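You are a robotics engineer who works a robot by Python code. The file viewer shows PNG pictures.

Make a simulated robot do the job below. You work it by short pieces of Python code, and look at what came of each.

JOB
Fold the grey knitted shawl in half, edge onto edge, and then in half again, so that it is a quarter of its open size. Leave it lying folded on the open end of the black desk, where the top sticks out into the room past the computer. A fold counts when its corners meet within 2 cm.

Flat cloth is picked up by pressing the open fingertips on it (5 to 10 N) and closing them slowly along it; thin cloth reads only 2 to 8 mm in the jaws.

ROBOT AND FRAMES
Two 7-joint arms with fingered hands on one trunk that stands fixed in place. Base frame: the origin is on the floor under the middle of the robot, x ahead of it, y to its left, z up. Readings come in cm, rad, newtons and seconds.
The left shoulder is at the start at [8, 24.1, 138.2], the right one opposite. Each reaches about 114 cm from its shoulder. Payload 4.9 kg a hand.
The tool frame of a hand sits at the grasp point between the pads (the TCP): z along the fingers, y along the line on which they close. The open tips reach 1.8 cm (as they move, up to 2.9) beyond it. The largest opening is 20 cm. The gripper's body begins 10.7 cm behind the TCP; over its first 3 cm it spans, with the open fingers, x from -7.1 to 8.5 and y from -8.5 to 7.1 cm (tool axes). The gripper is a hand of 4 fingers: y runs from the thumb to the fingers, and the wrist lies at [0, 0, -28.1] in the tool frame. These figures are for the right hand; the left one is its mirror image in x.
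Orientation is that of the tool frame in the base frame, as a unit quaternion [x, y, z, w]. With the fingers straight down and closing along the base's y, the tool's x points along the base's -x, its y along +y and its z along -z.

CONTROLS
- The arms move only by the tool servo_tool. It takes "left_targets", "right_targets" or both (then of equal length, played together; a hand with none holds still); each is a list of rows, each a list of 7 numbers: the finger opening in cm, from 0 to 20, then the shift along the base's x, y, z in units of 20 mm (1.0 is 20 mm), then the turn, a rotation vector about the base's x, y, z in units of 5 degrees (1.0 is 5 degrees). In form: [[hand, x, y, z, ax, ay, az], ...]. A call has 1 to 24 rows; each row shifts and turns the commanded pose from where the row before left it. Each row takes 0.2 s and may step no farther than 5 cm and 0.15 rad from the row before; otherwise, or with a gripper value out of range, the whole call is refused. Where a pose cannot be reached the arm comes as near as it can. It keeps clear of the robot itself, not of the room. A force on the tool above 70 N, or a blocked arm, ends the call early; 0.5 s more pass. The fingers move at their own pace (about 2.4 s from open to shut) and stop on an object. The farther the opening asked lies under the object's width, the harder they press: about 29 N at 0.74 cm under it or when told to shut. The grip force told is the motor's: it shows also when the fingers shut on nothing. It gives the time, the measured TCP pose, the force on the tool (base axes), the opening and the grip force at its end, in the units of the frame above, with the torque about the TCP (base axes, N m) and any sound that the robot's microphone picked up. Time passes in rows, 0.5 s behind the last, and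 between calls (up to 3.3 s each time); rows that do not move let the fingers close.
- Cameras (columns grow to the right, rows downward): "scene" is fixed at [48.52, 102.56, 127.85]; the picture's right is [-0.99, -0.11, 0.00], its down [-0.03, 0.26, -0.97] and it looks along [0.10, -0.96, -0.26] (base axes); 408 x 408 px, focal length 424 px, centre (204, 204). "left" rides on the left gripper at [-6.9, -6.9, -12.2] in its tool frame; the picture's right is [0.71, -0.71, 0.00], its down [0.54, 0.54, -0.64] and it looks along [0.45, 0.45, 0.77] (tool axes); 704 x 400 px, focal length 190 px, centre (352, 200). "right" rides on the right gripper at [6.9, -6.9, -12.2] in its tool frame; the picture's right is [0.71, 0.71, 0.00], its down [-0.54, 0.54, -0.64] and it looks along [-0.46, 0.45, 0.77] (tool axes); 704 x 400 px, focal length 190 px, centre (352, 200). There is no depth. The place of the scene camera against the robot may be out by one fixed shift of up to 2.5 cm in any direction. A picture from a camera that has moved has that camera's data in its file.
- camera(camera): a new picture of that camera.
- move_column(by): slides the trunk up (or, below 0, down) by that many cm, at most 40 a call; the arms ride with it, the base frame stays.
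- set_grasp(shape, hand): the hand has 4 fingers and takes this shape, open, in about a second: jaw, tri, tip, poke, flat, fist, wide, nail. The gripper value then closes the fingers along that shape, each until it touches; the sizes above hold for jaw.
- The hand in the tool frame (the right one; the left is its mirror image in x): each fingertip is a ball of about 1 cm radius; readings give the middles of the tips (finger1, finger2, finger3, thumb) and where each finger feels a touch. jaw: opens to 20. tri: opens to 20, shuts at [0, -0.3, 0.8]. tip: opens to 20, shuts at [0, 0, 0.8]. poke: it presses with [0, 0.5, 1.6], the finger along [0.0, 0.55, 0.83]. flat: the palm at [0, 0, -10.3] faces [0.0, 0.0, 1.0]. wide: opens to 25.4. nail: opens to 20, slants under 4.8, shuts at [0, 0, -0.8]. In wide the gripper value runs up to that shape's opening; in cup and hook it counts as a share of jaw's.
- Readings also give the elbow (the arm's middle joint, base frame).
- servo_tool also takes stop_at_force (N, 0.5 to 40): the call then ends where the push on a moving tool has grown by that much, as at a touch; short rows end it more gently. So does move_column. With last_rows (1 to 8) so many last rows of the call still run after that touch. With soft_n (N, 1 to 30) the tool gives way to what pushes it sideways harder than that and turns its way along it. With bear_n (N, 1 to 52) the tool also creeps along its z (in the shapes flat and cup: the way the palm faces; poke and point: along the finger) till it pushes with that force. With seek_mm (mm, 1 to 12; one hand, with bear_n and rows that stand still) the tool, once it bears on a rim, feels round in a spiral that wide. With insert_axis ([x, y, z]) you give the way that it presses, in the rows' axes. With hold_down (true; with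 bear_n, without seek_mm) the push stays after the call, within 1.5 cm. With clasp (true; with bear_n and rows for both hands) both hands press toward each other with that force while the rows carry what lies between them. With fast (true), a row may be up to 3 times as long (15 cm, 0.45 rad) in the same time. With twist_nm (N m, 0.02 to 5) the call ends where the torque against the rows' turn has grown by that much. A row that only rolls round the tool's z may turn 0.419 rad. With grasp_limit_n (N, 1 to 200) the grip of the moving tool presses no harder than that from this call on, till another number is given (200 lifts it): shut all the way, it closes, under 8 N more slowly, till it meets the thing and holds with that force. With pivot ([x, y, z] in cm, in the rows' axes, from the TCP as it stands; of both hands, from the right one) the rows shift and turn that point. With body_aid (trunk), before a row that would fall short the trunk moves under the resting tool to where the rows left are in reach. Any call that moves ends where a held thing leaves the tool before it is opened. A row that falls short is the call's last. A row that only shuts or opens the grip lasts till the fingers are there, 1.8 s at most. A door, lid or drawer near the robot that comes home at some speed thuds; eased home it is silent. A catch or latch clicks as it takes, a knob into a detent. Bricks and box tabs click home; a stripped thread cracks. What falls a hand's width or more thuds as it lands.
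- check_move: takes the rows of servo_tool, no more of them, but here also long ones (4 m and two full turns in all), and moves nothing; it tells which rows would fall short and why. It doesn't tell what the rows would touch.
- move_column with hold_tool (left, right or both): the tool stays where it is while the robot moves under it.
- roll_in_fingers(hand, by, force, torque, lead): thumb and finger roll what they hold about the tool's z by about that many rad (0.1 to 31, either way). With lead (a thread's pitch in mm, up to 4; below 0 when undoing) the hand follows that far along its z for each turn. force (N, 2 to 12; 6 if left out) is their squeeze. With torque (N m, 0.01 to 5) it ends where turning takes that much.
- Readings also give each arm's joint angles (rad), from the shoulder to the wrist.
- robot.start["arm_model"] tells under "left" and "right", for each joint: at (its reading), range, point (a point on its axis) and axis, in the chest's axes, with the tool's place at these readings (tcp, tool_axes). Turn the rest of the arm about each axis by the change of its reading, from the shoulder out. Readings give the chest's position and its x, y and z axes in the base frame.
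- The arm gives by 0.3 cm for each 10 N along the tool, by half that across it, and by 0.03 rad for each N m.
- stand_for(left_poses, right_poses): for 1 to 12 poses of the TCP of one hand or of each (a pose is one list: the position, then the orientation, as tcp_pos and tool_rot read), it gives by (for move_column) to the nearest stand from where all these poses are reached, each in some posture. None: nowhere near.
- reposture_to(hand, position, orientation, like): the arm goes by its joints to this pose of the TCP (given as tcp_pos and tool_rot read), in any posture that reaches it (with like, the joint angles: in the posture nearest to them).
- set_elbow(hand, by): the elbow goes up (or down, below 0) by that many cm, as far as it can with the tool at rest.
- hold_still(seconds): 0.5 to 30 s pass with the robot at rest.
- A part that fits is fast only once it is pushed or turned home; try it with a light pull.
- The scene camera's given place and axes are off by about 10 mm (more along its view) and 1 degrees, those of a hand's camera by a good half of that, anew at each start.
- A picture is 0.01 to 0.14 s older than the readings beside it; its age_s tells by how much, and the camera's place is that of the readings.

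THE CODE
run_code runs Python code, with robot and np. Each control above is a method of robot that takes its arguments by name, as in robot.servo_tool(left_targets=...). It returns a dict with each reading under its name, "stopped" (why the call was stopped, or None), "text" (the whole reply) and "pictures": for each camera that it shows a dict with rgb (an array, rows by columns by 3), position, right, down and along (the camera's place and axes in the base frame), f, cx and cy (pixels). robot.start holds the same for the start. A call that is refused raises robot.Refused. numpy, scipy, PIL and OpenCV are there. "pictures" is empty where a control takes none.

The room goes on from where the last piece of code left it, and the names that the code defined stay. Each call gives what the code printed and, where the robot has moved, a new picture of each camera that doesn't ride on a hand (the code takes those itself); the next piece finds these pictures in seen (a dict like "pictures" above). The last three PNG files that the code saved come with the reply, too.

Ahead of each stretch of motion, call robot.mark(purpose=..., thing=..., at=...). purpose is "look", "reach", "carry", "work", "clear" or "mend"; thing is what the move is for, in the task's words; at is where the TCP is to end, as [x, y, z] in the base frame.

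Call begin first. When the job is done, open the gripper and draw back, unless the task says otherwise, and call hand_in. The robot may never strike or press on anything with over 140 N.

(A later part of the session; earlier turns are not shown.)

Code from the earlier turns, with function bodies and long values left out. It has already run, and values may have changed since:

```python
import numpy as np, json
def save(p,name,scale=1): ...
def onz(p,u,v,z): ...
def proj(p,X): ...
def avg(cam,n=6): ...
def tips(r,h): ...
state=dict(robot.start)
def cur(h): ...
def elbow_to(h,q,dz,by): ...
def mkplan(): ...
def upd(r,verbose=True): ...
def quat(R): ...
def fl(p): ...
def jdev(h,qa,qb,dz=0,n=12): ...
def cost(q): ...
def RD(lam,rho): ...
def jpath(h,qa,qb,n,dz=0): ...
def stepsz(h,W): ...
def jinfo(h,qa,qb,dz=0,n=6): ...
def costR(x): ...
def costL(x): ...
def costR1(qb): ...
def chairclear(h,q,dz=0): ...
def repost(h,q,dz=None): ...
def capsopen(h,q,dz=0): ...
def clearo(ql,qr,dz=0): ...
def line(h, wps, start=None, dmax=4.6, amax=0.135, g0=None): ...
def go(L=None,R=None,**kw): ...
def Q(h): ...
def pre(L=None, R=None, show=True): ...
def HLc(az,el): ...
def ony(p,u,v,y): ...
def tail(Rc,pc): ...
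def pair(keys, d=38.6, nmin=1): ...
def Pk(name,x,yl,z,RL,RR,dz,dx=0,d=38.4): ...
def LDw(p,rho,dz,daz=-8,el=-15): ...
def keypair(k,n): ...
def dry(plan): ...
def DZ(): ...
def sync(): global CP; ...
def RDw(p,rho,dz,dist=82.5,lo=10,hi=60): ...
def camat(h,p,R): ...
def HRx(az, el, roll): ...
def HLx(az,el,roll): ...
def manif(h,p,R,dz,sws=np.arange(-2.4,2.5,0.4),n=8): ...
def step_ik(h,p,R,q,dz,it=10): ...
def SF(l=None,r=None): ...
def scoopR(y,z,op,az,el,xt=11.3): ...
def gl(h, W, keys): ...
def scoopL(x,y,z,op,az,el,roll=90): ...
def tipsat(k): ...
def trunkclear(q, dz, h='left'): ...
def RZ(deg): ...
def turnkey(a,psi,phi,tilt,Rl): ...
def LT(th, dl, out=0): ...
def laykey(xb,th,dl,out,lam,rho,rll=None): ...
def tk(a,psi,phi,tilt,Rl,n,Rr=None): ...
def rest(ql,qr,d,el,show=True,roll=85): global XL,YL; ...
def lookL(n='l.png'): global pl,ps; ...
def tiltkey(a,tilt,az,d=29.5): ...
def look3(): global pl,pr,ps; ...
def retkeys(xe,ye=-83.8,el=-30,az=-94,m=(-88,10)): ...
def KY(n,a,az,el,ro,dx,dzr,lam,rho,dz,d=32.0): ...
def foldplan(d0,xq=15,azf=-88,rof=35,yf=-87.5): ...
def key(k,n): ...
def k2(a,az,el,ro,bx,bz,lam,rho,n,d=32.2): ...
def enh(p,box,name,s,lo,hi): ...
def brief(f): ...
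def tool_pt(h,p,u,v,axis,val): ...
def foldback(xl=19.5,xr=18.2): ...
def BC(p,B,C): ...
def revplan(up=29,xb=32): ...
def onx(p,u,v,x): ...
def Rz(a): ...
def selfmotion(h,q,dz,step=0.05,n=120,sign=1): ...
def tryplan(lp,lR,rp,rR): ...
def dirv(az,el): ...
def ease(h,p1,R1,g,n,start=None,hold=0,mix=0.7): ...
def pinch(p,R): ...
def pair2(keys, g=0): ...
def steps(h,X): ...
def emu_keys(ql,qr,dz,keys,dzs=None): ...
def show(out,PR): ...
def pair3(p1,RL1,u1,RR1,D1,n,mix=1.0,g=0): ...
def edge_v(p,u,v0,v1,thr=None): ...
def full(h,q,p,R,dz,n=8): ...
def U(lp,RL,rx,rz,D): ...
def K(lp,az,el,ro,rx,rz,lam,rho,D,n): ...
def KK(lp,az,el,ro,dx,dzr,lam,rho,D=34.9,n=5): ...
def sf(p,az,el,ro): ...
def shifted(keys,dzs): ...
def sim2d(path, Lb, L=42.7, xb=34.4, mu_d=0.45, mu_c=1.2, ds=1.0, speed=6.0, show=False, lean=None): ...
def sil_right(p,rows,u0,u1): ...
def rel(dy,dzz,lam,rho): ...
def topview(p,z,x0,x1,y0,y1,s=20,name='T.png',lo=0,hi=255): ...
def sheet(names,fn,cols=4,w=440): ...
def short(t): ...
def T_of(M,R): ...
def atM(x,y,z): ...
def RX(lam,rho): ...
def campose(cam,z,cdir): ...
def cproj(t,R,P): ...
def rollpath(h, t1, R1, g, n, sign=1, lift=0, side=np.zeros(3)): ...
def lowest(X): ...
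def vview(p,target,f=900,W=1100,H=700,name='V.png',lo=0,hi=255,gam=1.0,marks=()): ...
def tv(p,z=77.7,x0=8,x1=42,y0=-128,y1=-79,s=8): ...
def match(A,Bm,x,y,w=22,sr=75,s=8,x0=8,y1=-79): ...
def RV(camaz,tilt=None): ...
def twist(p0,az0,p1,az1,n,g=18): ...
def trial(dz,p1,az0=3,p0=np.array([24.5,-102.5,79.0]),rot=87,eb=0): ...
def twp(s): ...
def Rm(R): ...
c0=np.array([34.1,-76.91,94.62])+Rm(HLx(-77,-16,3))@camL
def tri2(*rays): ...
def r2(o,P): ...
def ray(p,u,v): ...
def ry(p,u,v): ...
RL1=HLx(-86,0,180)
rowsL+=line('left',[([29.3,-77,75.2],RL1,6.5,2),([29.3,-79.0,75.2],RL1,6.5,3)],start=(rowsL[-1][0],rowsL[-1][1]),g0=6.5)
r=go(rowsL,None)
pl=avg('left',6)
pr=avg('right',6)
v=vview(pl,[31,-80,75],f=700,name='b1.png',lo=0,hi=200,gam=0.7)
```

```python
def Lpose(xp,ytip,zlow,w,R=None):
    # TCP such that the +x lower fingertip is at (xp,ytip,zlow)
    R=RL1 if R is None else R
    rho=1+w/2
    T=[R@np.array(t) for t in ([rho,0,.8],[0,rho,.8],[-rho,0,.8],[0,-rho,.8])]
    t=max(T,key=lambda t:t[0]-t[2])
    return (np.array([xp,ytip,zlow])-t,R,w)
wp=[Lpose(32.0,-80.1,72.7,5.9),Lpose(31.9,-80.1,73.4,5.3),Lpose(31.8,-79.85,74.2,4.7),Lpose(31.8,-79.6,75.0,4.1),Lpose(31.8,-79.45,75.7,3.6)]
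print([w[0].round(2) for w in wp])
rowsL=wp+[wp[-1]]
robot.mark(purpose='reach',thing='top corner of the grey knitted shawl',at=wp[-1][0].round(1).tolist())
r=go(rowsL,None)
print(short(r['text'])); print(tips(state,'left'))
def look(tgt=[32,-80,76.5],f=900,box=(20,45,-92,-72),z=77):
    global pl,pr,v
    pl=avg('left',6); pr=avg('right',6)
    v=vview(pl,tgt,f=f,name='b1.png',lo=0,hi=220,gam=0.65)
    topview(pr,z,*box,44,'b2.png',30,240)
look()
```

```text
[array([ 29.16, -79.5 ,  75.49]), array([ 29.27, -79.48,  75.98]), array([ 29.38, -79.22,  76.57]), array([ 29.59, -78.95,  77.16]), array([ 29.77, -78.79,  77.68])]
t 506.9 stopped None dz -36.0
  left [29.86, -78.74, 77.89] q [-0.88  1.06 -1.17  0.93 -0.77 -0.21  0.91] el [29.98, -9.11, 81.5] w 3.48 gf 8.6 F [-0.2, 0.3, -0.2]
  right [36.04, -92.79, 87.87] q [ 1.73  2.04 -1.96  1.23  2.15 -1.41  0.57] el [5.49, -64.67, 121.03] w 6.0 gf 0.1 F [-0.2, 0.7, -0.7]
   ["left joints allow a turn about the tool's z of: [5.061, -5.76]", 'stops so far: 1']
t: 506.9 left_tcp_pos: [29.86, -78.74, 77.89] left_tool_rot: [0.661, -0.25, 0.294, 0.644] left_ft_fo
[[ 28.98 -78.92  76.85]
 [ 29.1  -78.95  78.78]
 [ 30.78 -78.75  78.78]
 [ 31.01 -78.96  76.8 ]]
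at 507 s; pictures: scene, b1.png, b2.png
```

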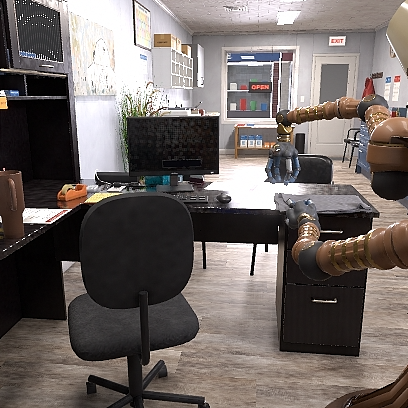

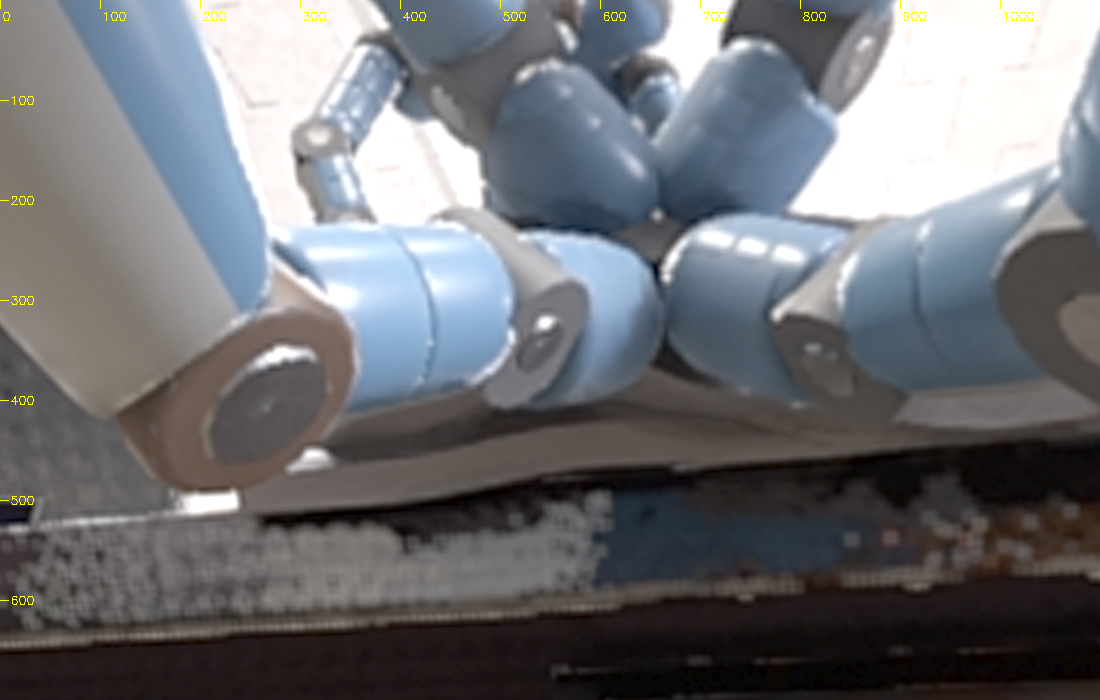

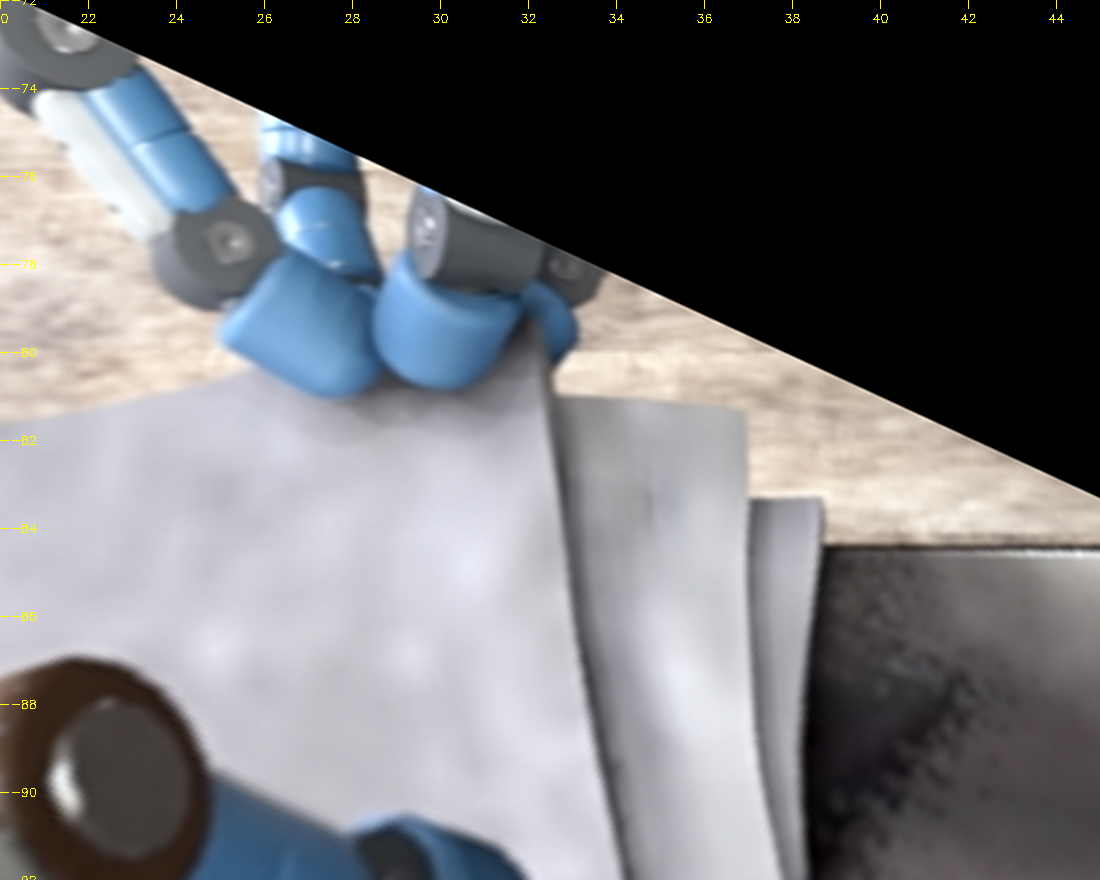

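```python
pL,_=cur('left')[:2]
rowsL=[(pL,RL1,0)]+line('left',[(pL+[0.6,-0.6,3.5],RL1,0,4)],g0=0)
robot.mark(purpose='mend',thing='top corner of the grey knitted shawl',at=(pL+[0.6,-0.6,3.5]).round(1).tolist())
r=go(rowsL,None)
print(short(r['text'])); print(tips(state,'left'))
look(tgt=[32,-80,78])
```

```text
t 509.2 stopped None dz -36.0
  left [30.37, -79.43, 81.31] q [-0.86  1.14 -1.25  0.94 -0.63 -0.24  0.87] el [31.76, -9.62, 84.53] w 2.23 gf 15.6 F [-0.8, 0.0, 0.4]
  right [36.04, -92.78, 87.87] q [ 1.73  2.04 -1.96  1.23  2.15 -1.41  0.57] el [5.49, -64.67, 121.03] w 6.0 gf 0.1 F [-0.6, -0.7, 0.1]
   ["left joints allow a turn about the tool's z of: [5.061, -5.585]", 'stops so far: 1']
t: 509.2 left_tcp_pos: [30.37, -79.43, 81.31] left_tool_rot: [0.661, -0.25, 0.294, 0.644] left_ft_fo
[[ 29.76 -79.72  80.27]
 [ 29.84 -79.72  82.14]
 [ 31.03 -79.73  82.25]
 [ 31.34 -79.8   80.39]]
at 509 s; pictures: scene, b1.png, b2.png
```

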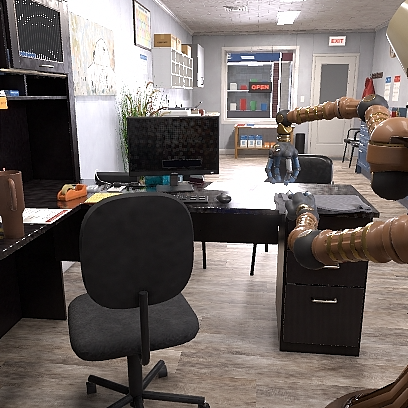

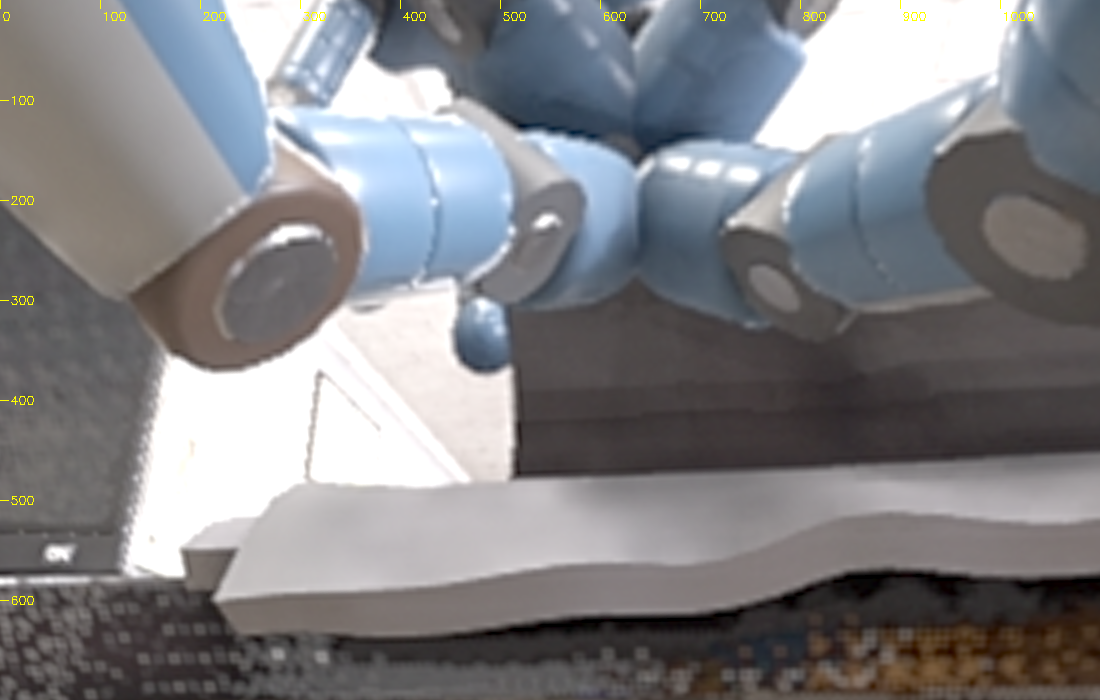

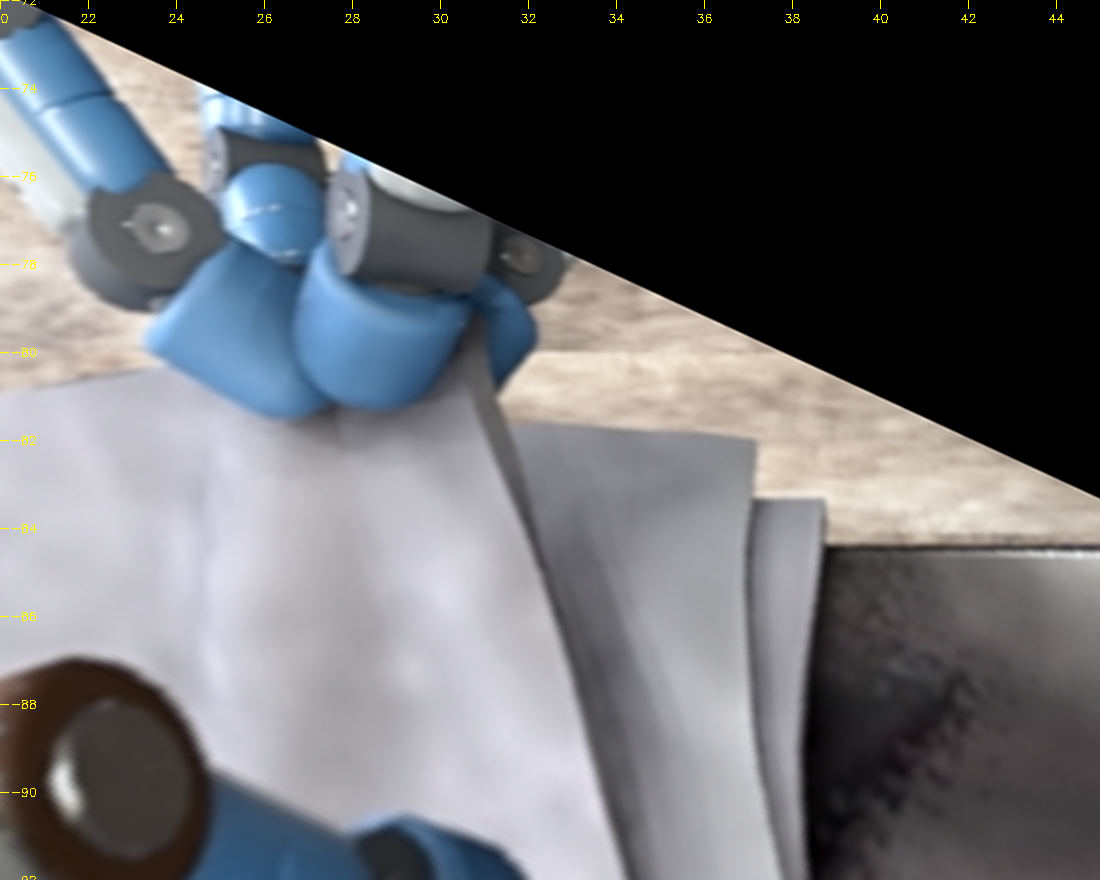

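```python
rowsL=line('left',[([33,-80.3,81.5],RL1,0,4),([35.0,-81.0,80.5],RL1,0,4),([34.9,-80.9,78.8],RL1,0,3)],g0=0)
pre(rowsL,None)
robot.mark(purpose='mend',thing='top corner of the grey knitted shawl',at=[34.9,-80.9,78.8])
r=go(rowsL,None)
print(short(r['text'])); print(tips(state,'left'))
look(tgt=[34,-81,77],box=(20,45,-95,-75))
save(pr,'a_r.png',2)
```

```text
left 11 [-0.99  1.06 -0.85  0.71 -0.91 -0.    0.84] e0.05 (0.67, 4) [ 27. -12.  82.]
right 11 [ 1.73  2.04 -1.96  1.23  2.15 -1.41  0.57] e0.00 (0.12, 2) [  5. -65. 120.]
clear (np.float64(7.7), 'fing', 'fing') | every row is in reach
t 512.6 stopped None dz -36.0
  left [35.15, -80.85, 78.74] q [-1.01  1.04 -0.78  0.7  -0.93  0.01  0.81] el [26.61, -11.53, 82.37] w 2.23 gf 14.8 F [0.4, 0.1, -0.1]
  right [36.05, -92.77, 87.88] q [ 1.73  2.04 -1.96  1.23  2.15 -1.41  0.57] el [5.49, -64.67, 121.03] w 6.0 gf 0.0 F [-0.4, -0.5, -0.4]
   ["left joints allow a turn about the tool's z of: [5.76, -5.934]", 'stops so far: 1']
t: 512.6 left_tcp_pos: [35.15, -80.85, 78.74] left_tool_rot: [0.664, -0.244, 0.294, 0.643] left_ft_f
[[ 34.54 -81.15  77.7 ]
 [ 34.63 -81.15  79.57]
 [ 35.82 -81.14  79.68]
 [ 36.12 -81.21  77.81]]
at 513 s; pictures: scene, b1.png, b2.png, a_r.png
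```

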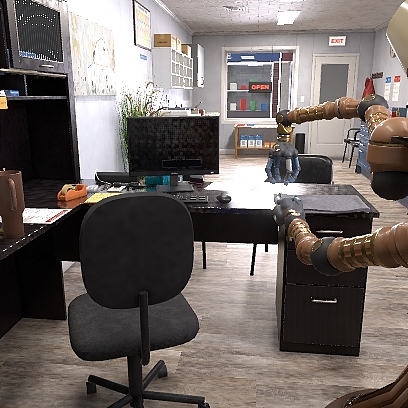

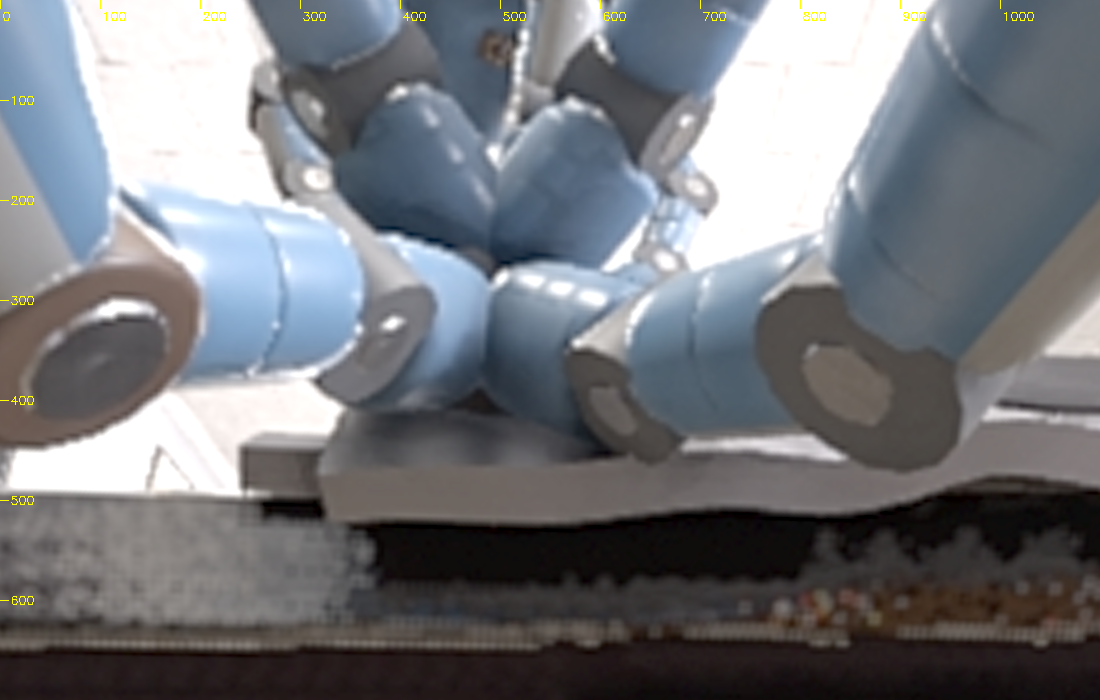

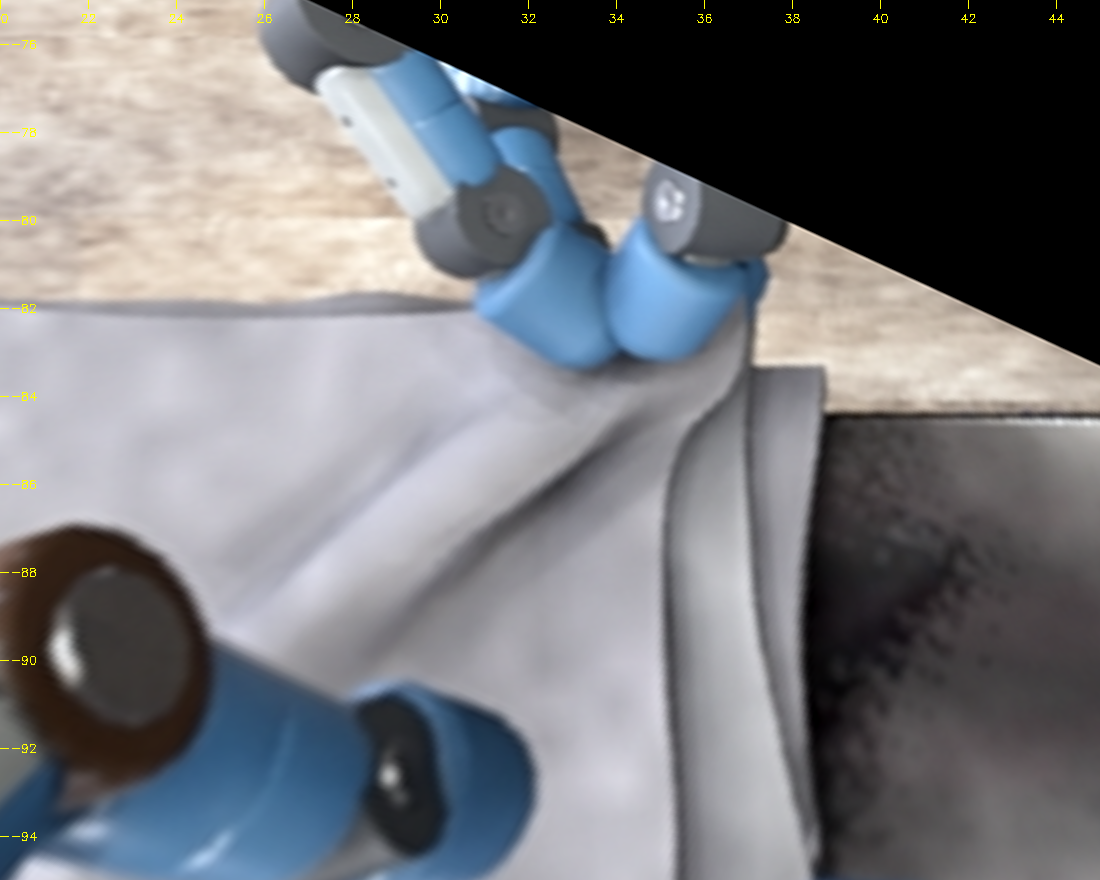

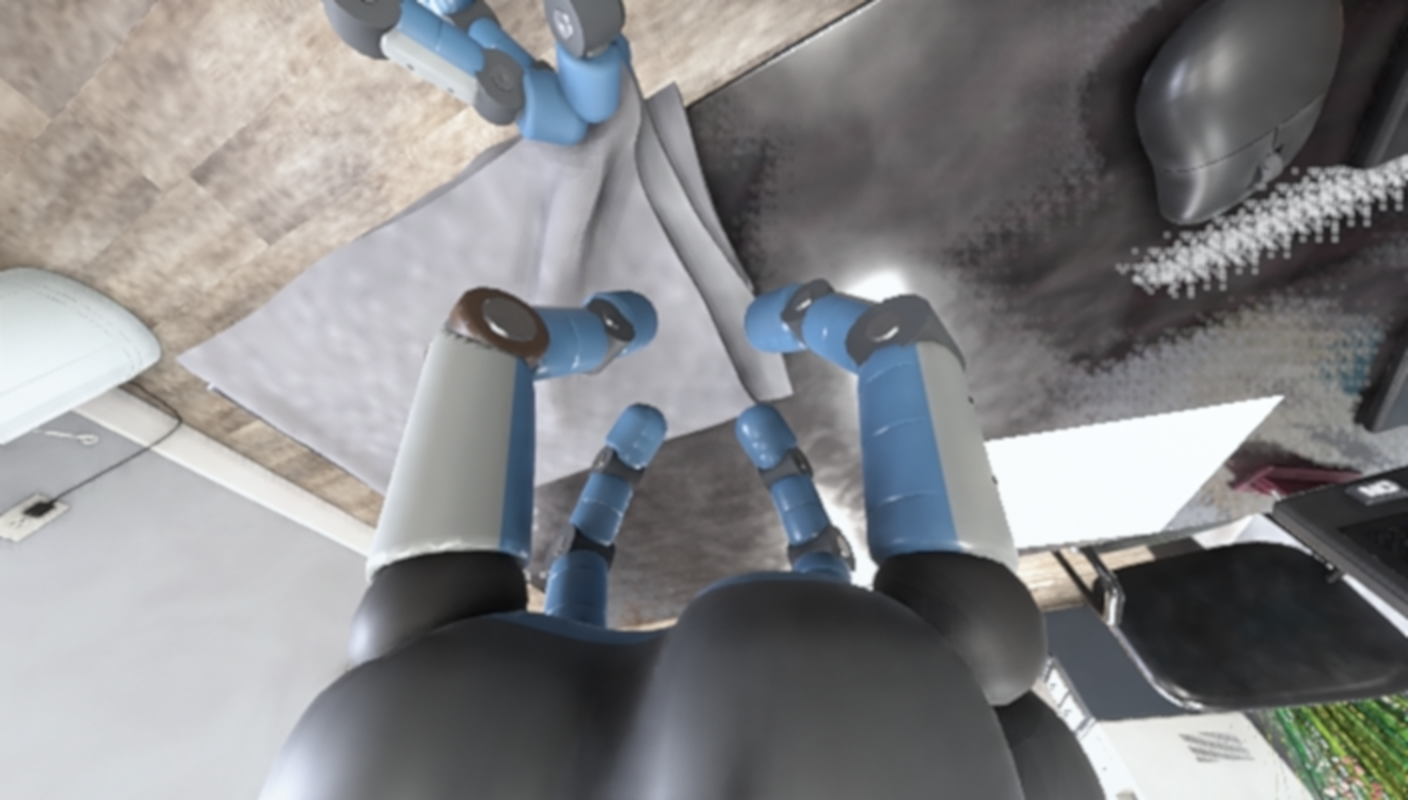

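```python
pr=avg('right',10)
v2=vview(pr,[0,-85,77],f=2200,name='b1.png',lo=40,hi=240)
topview(pr,77,-10,45,-110,-76,20,'b2.png',30,240)
v3=vview(pl,[8,-82,77],f=1500,name='b3.png',lo=0,hi=220,gam=0.8)
```

```text
at 513 s; pictures: b1.png, b2.png, b3.png
```

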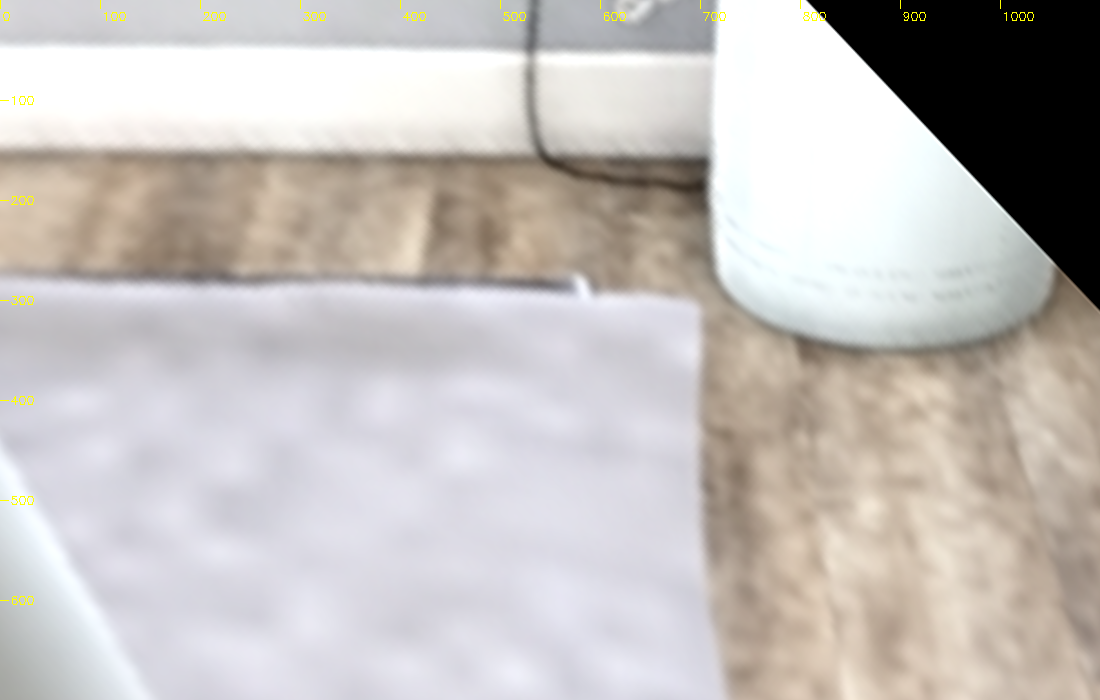

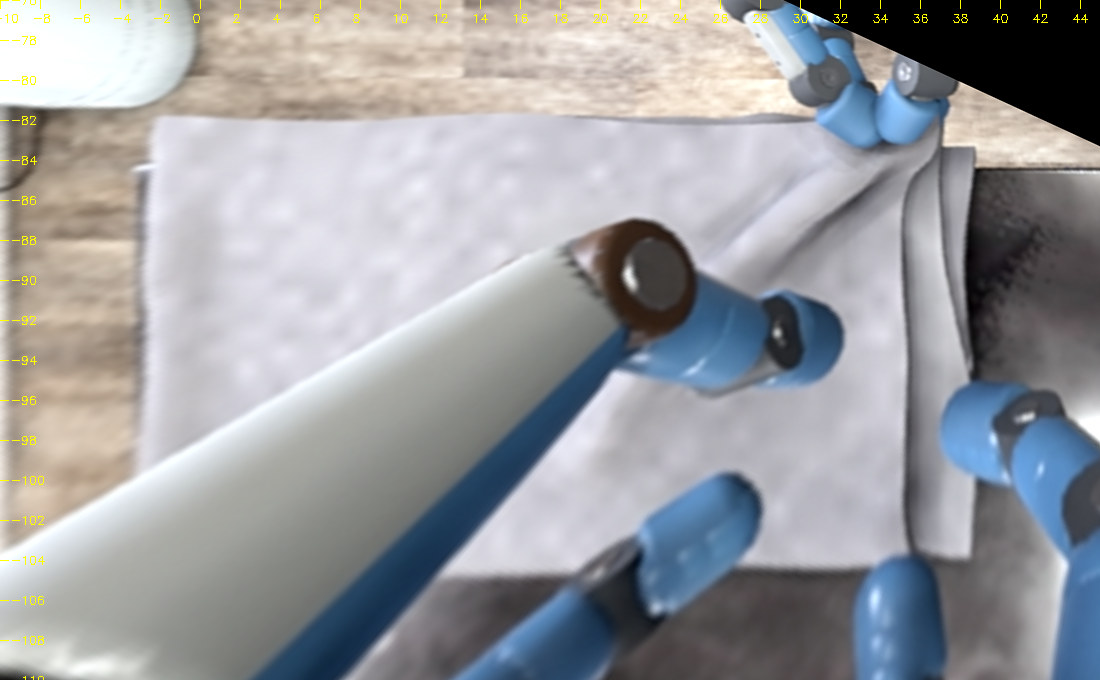

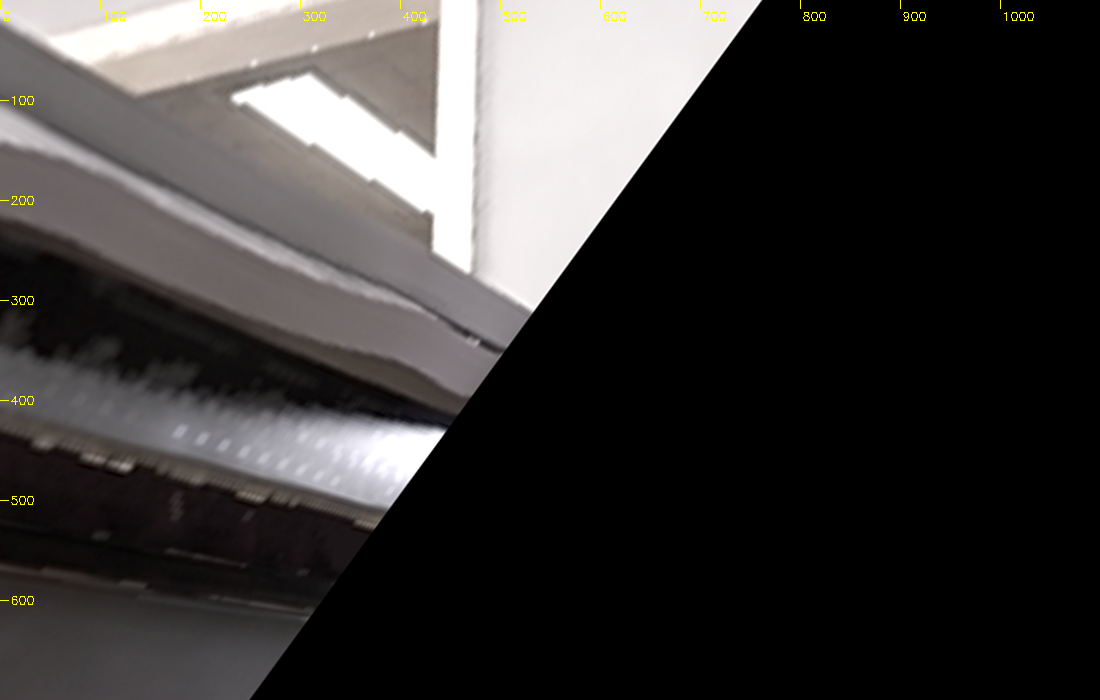

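```python
rowsL=[(np.array([35.0,-80.6,78.9]),RL1,4.3),(np.array([34.9,-80.0,78.9]),RL1,5.2),(np.array([34.8,-79.2,78.7]),RL1,6.0),(np.array([34.6,-78.3,78.0]),RL1,6.5),(np.array([34.4,-77.5,77.0]),RL1,6.5),(np.array([34.2,-77.0,75.7]),RL1,6.5)]
robot.mark(purpose='clear',thing='top corner of the grey knitted shawl',at=[34.2,-77,75.7])
r=go(rowsL,None)
print(short(r['text'])); print(tips(state,'left'))
look(tgt=[35,-81,76],box=(20,45,-95,-75))
```

```text
t 514.9 stopped None dz -35.8
  left [34.04, -77.11, 75.71] q [-0.85  0.99 -1.06  0.91 -0.92 -0.11  0.96] el [30.62, -7.2, 79.84] w 6.42 gf 0.0 F [0.4, -0.1, 0.1]
  right [36.04, -92.78, 87.87] q [ 1.73  2.04 -1.96  1.23  2.15 -1.41  0.57] el [5.1, -64.86, 121.08] w 6.0 gf 0.1 F [-0.7, 0.9, 0.2]
   ["left joints allow a turn about the tool's z of: [5.236, -5.76]", 'stops so far: 1']
t: 514.9 left_tcp_pos: [34.04, -77.11, 75.71] left_tool_rot: [0.662, -0.25, 0.292, 0.644] left_ft_fo
[[ 31.16 -78.13  72.77]
 [ 31.05 -78.03  78.65]
 [ 37.05 -77.78  78.66]
 [ 37.1  -77.65  72.74]]
at 515 s; pictures: scene, b1.png, b2.png
```

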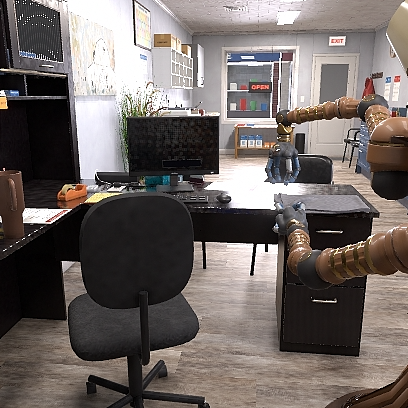

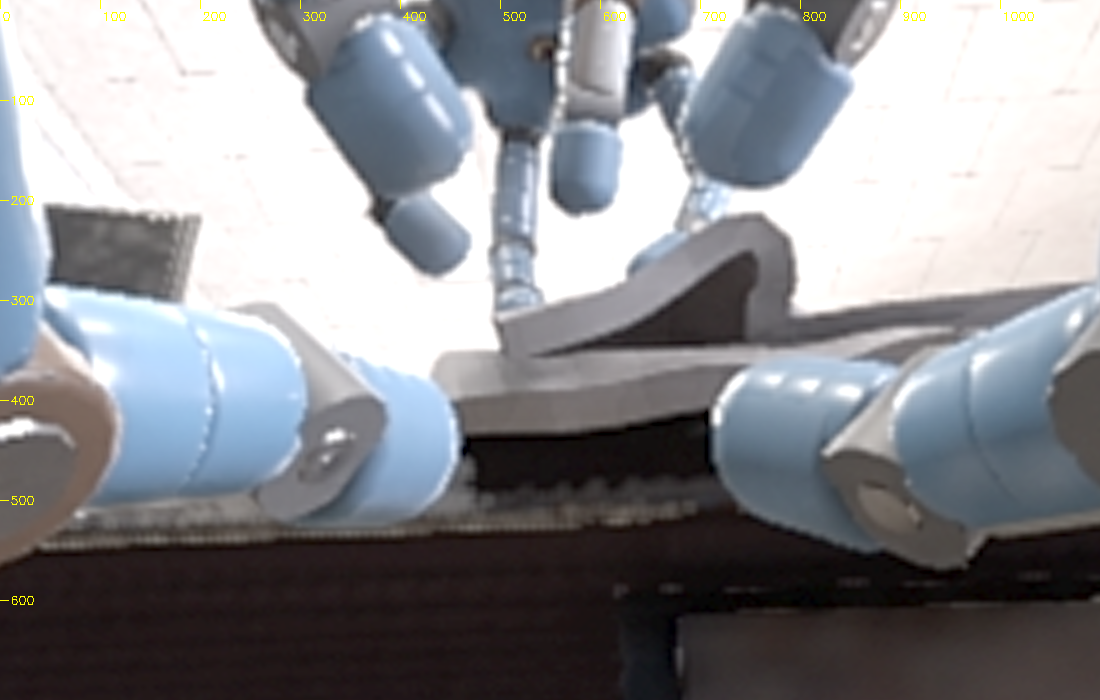

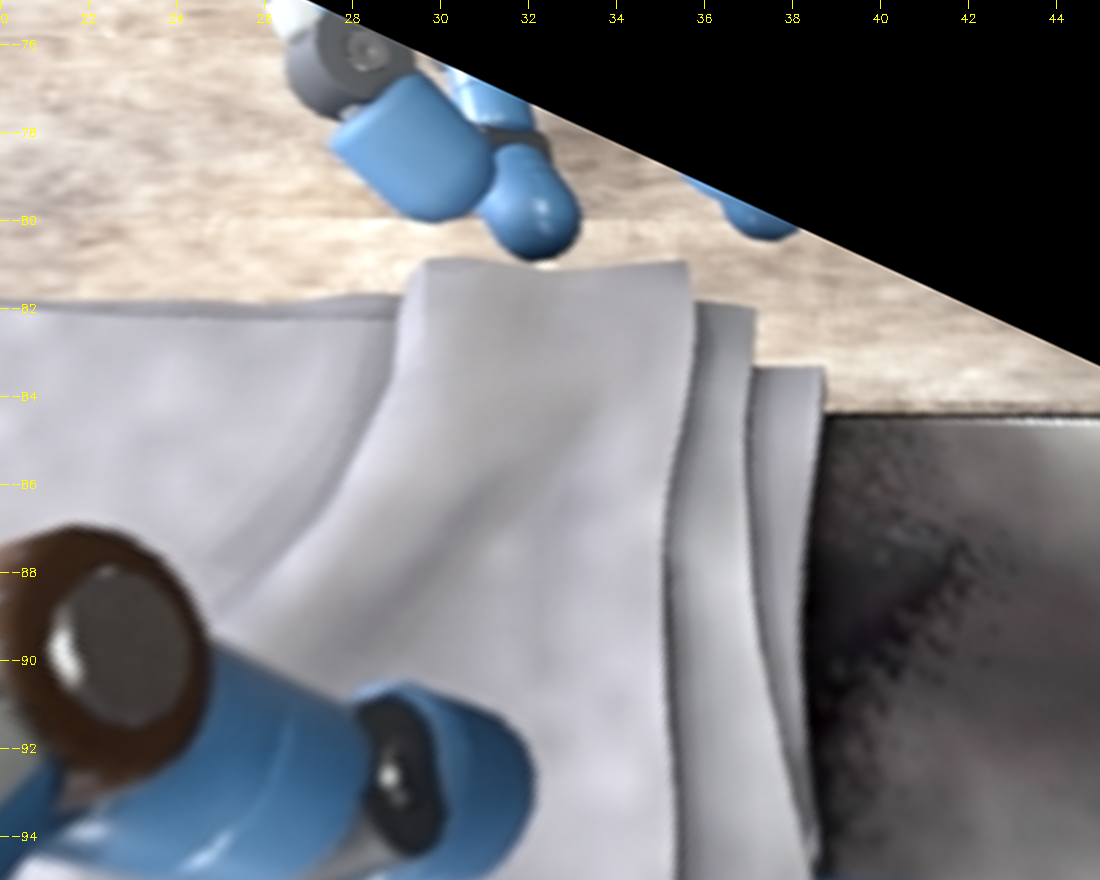

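```python
A=np.array
rowsL=[(A([33.6,-77.3,76.3]),RL1,8.0),(A([33.2,-78.0,76.9]),RL1,8.8),(A([33.0,-79.1,77.0]),RL1,8.8),(A([33.0,-80.2,77.0]),RL1,8.8),(A([33.0,-80.3,77.0]),RL1,8.0),
 (A([33.2,-80.35,77.1]),RL1,7.1),(A([33.4,-80.35,77.25]),RL1,6.2),(A([33.6,-80.35,77.45]),RL1,5.3),(A([33.8,-80.45,77.65]),RL1,4.5),(A([33.9,-80.7,77.8]),RL1,3.6),(A([33.9,-80.7,77.8]),RL1,0)]
rowsL+=line('left',[([33.9,-81.3,80.8],RL1,0,4)],start=(rowsL[-1][0],RL1),g0=0)
pre(rowsL,None)
robot.mark(purpose='reach',thing='upper two corners of the grey knitted shawl',at=[33.9,-81.3,80.8])
r=go(rowsL,None)
print(short(r['text'])); print(tips(state,'left'))
look(tgt=[35,-82,77],box=(20,45,-95,-75))
```

```text
left 15 [-0.95  1.12 -1.05  0.74 -0.92 -0.08  1.03] e0.05 (0.68, 4) [ 29. -12.  84.]
right 15 [ 1.73  2.04 -1.96  1.23  2.15 -1.41  0.57] e0.00 (0.12, 2) [  5. -65. 121.]
clear (np.float64(7.4), 'fing', 'fing') | every row is in reach
t 520.0 stopped None dz -35.8
  left [33.97, -81.09, 80.84] q [-0.95  1.12 -1.06  0.75 -0.9  -0.09  1.01] el [29.24, -11.53, 84.84] w 2.68 gf 15.2 F [-0.5, 0.0, -0.7]
  right [36.04, -92.79, 87.87] q [ 1.73  2.04 -1.96  1.23  2.15 -1.41  0.57] el [5.24, -64.77, 121.35] w 6.0 gf 0.1 F [-0.7, 0.2, 0.2]
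   ["left joints allow a turn about the tool's z of: [5.236, -5.585]", 'stops so far: 1']
t: 520.0 left_tcp_pos: [33.97, -81.09, 80.84] left_tool_rot: [0.665, -0.245, 0.294, 0.642] left_ft_f
[[ 33.1  -81.53  79.62]
 [ 33.01 -81.52  81.93]
 [ 34.88 -81.39  81.87]
 [ 35.21 -81.53  79.62]]
at 520 s; pictures: scene, b1.png, b2.png
```

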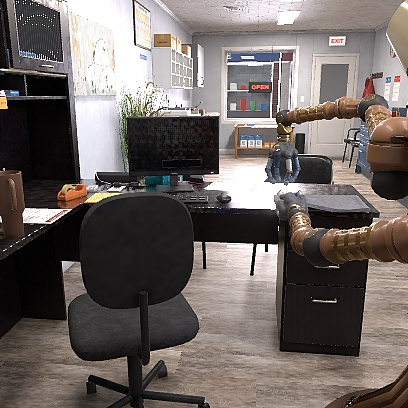

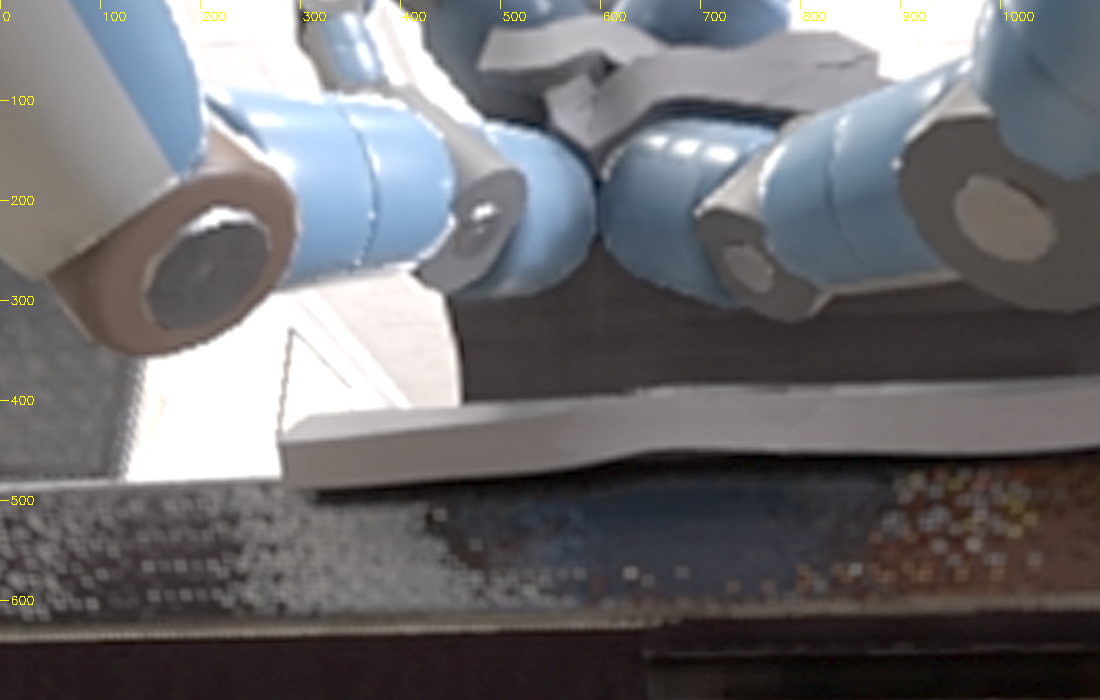

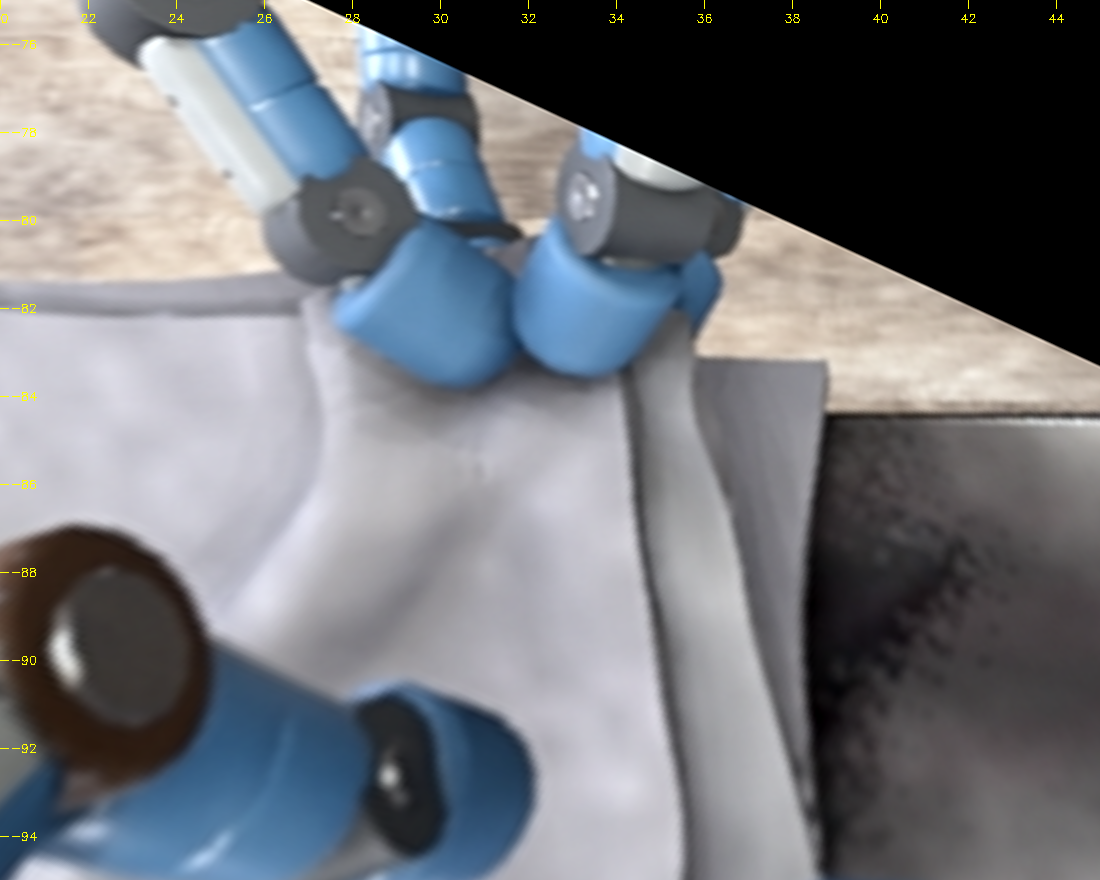

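```python
RL2=HLx(-85,-10,180)
rowsL=ease('left',[34.2,-82.5,83.2],RL2,0,5)
pre(rowsL,None)
robot.mark(purpose='mend',thing='upper two corners of the grey knitted shawl',at=[34.2,-82.5,83.2])
r=go(rowsL,None)
print(short(r['text'])); print(tips(state,'left'))
pl=avg('left',16);pr=avg('right',6);print(pl['position'])
v=vview(pl,[34,-83,76],f=1100,name='b1.png',lo=0,hi=160,gam=0.6)
v2=vview(pl,[22,-83,76],f=900,name='b3.png',lo=0,hi=160,gam=0.6)
topview(pr,77,20,45,-105,-78,36,'b2.png',30,240)
```

```text
left 5 [-0.92  1.47 -1.78  0.74 -0.11 -0.18  1.03] e0.00 (0.69, 2) [ 32. -14.  97.]
right 5 [ 1.73  2.04 -1.96  1.23  2.15 -1.41  0.57] e0.00 (0.12, 2) [  5. -65. 121.]
clear (np.float64(5.0), 'fing', 'fing') | every row is in reach
t 522.1 stopped None dz -35.8
  left [34.31, -82.56, 83.14] q [-0.93  1.46 -1.76  0.73 -0.16 -0.18  1.04] el [31.03, -14.01, 96.46] w 2.62 gf 15.0 F [-0.2, 0.6, 0.5]
  right [36.03, -92.79, 87.87] q [ 1.73  2.04 -1.96  1.23  2.15 -1.41  0.57] el [5.38, -64.61, 121.15] w 6.0 gf 0.1 F [0.2, -0.5, 0.3]
   ["left joints allow a turn about the tool's z of: [5.236, -5.061]", 'stops so far: 1']
t: 522.1 left_tcp_pos: [34.31, -82.56, 83.14] left_tool_rot: [0.718, -0.262, 0.272, 0.584] left_ft_f
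[[ 33.43 -82.8   81.87]
 [ 33.37 -83.17  84.15]
 [ 35.23 -83.01  84.1 ]
 [ 35.54 -82.78  81.85]]
[ 33.14 -69.01  75.59]
at 522 s; pictures: scene, b1.png, b3.png, b2.png
```

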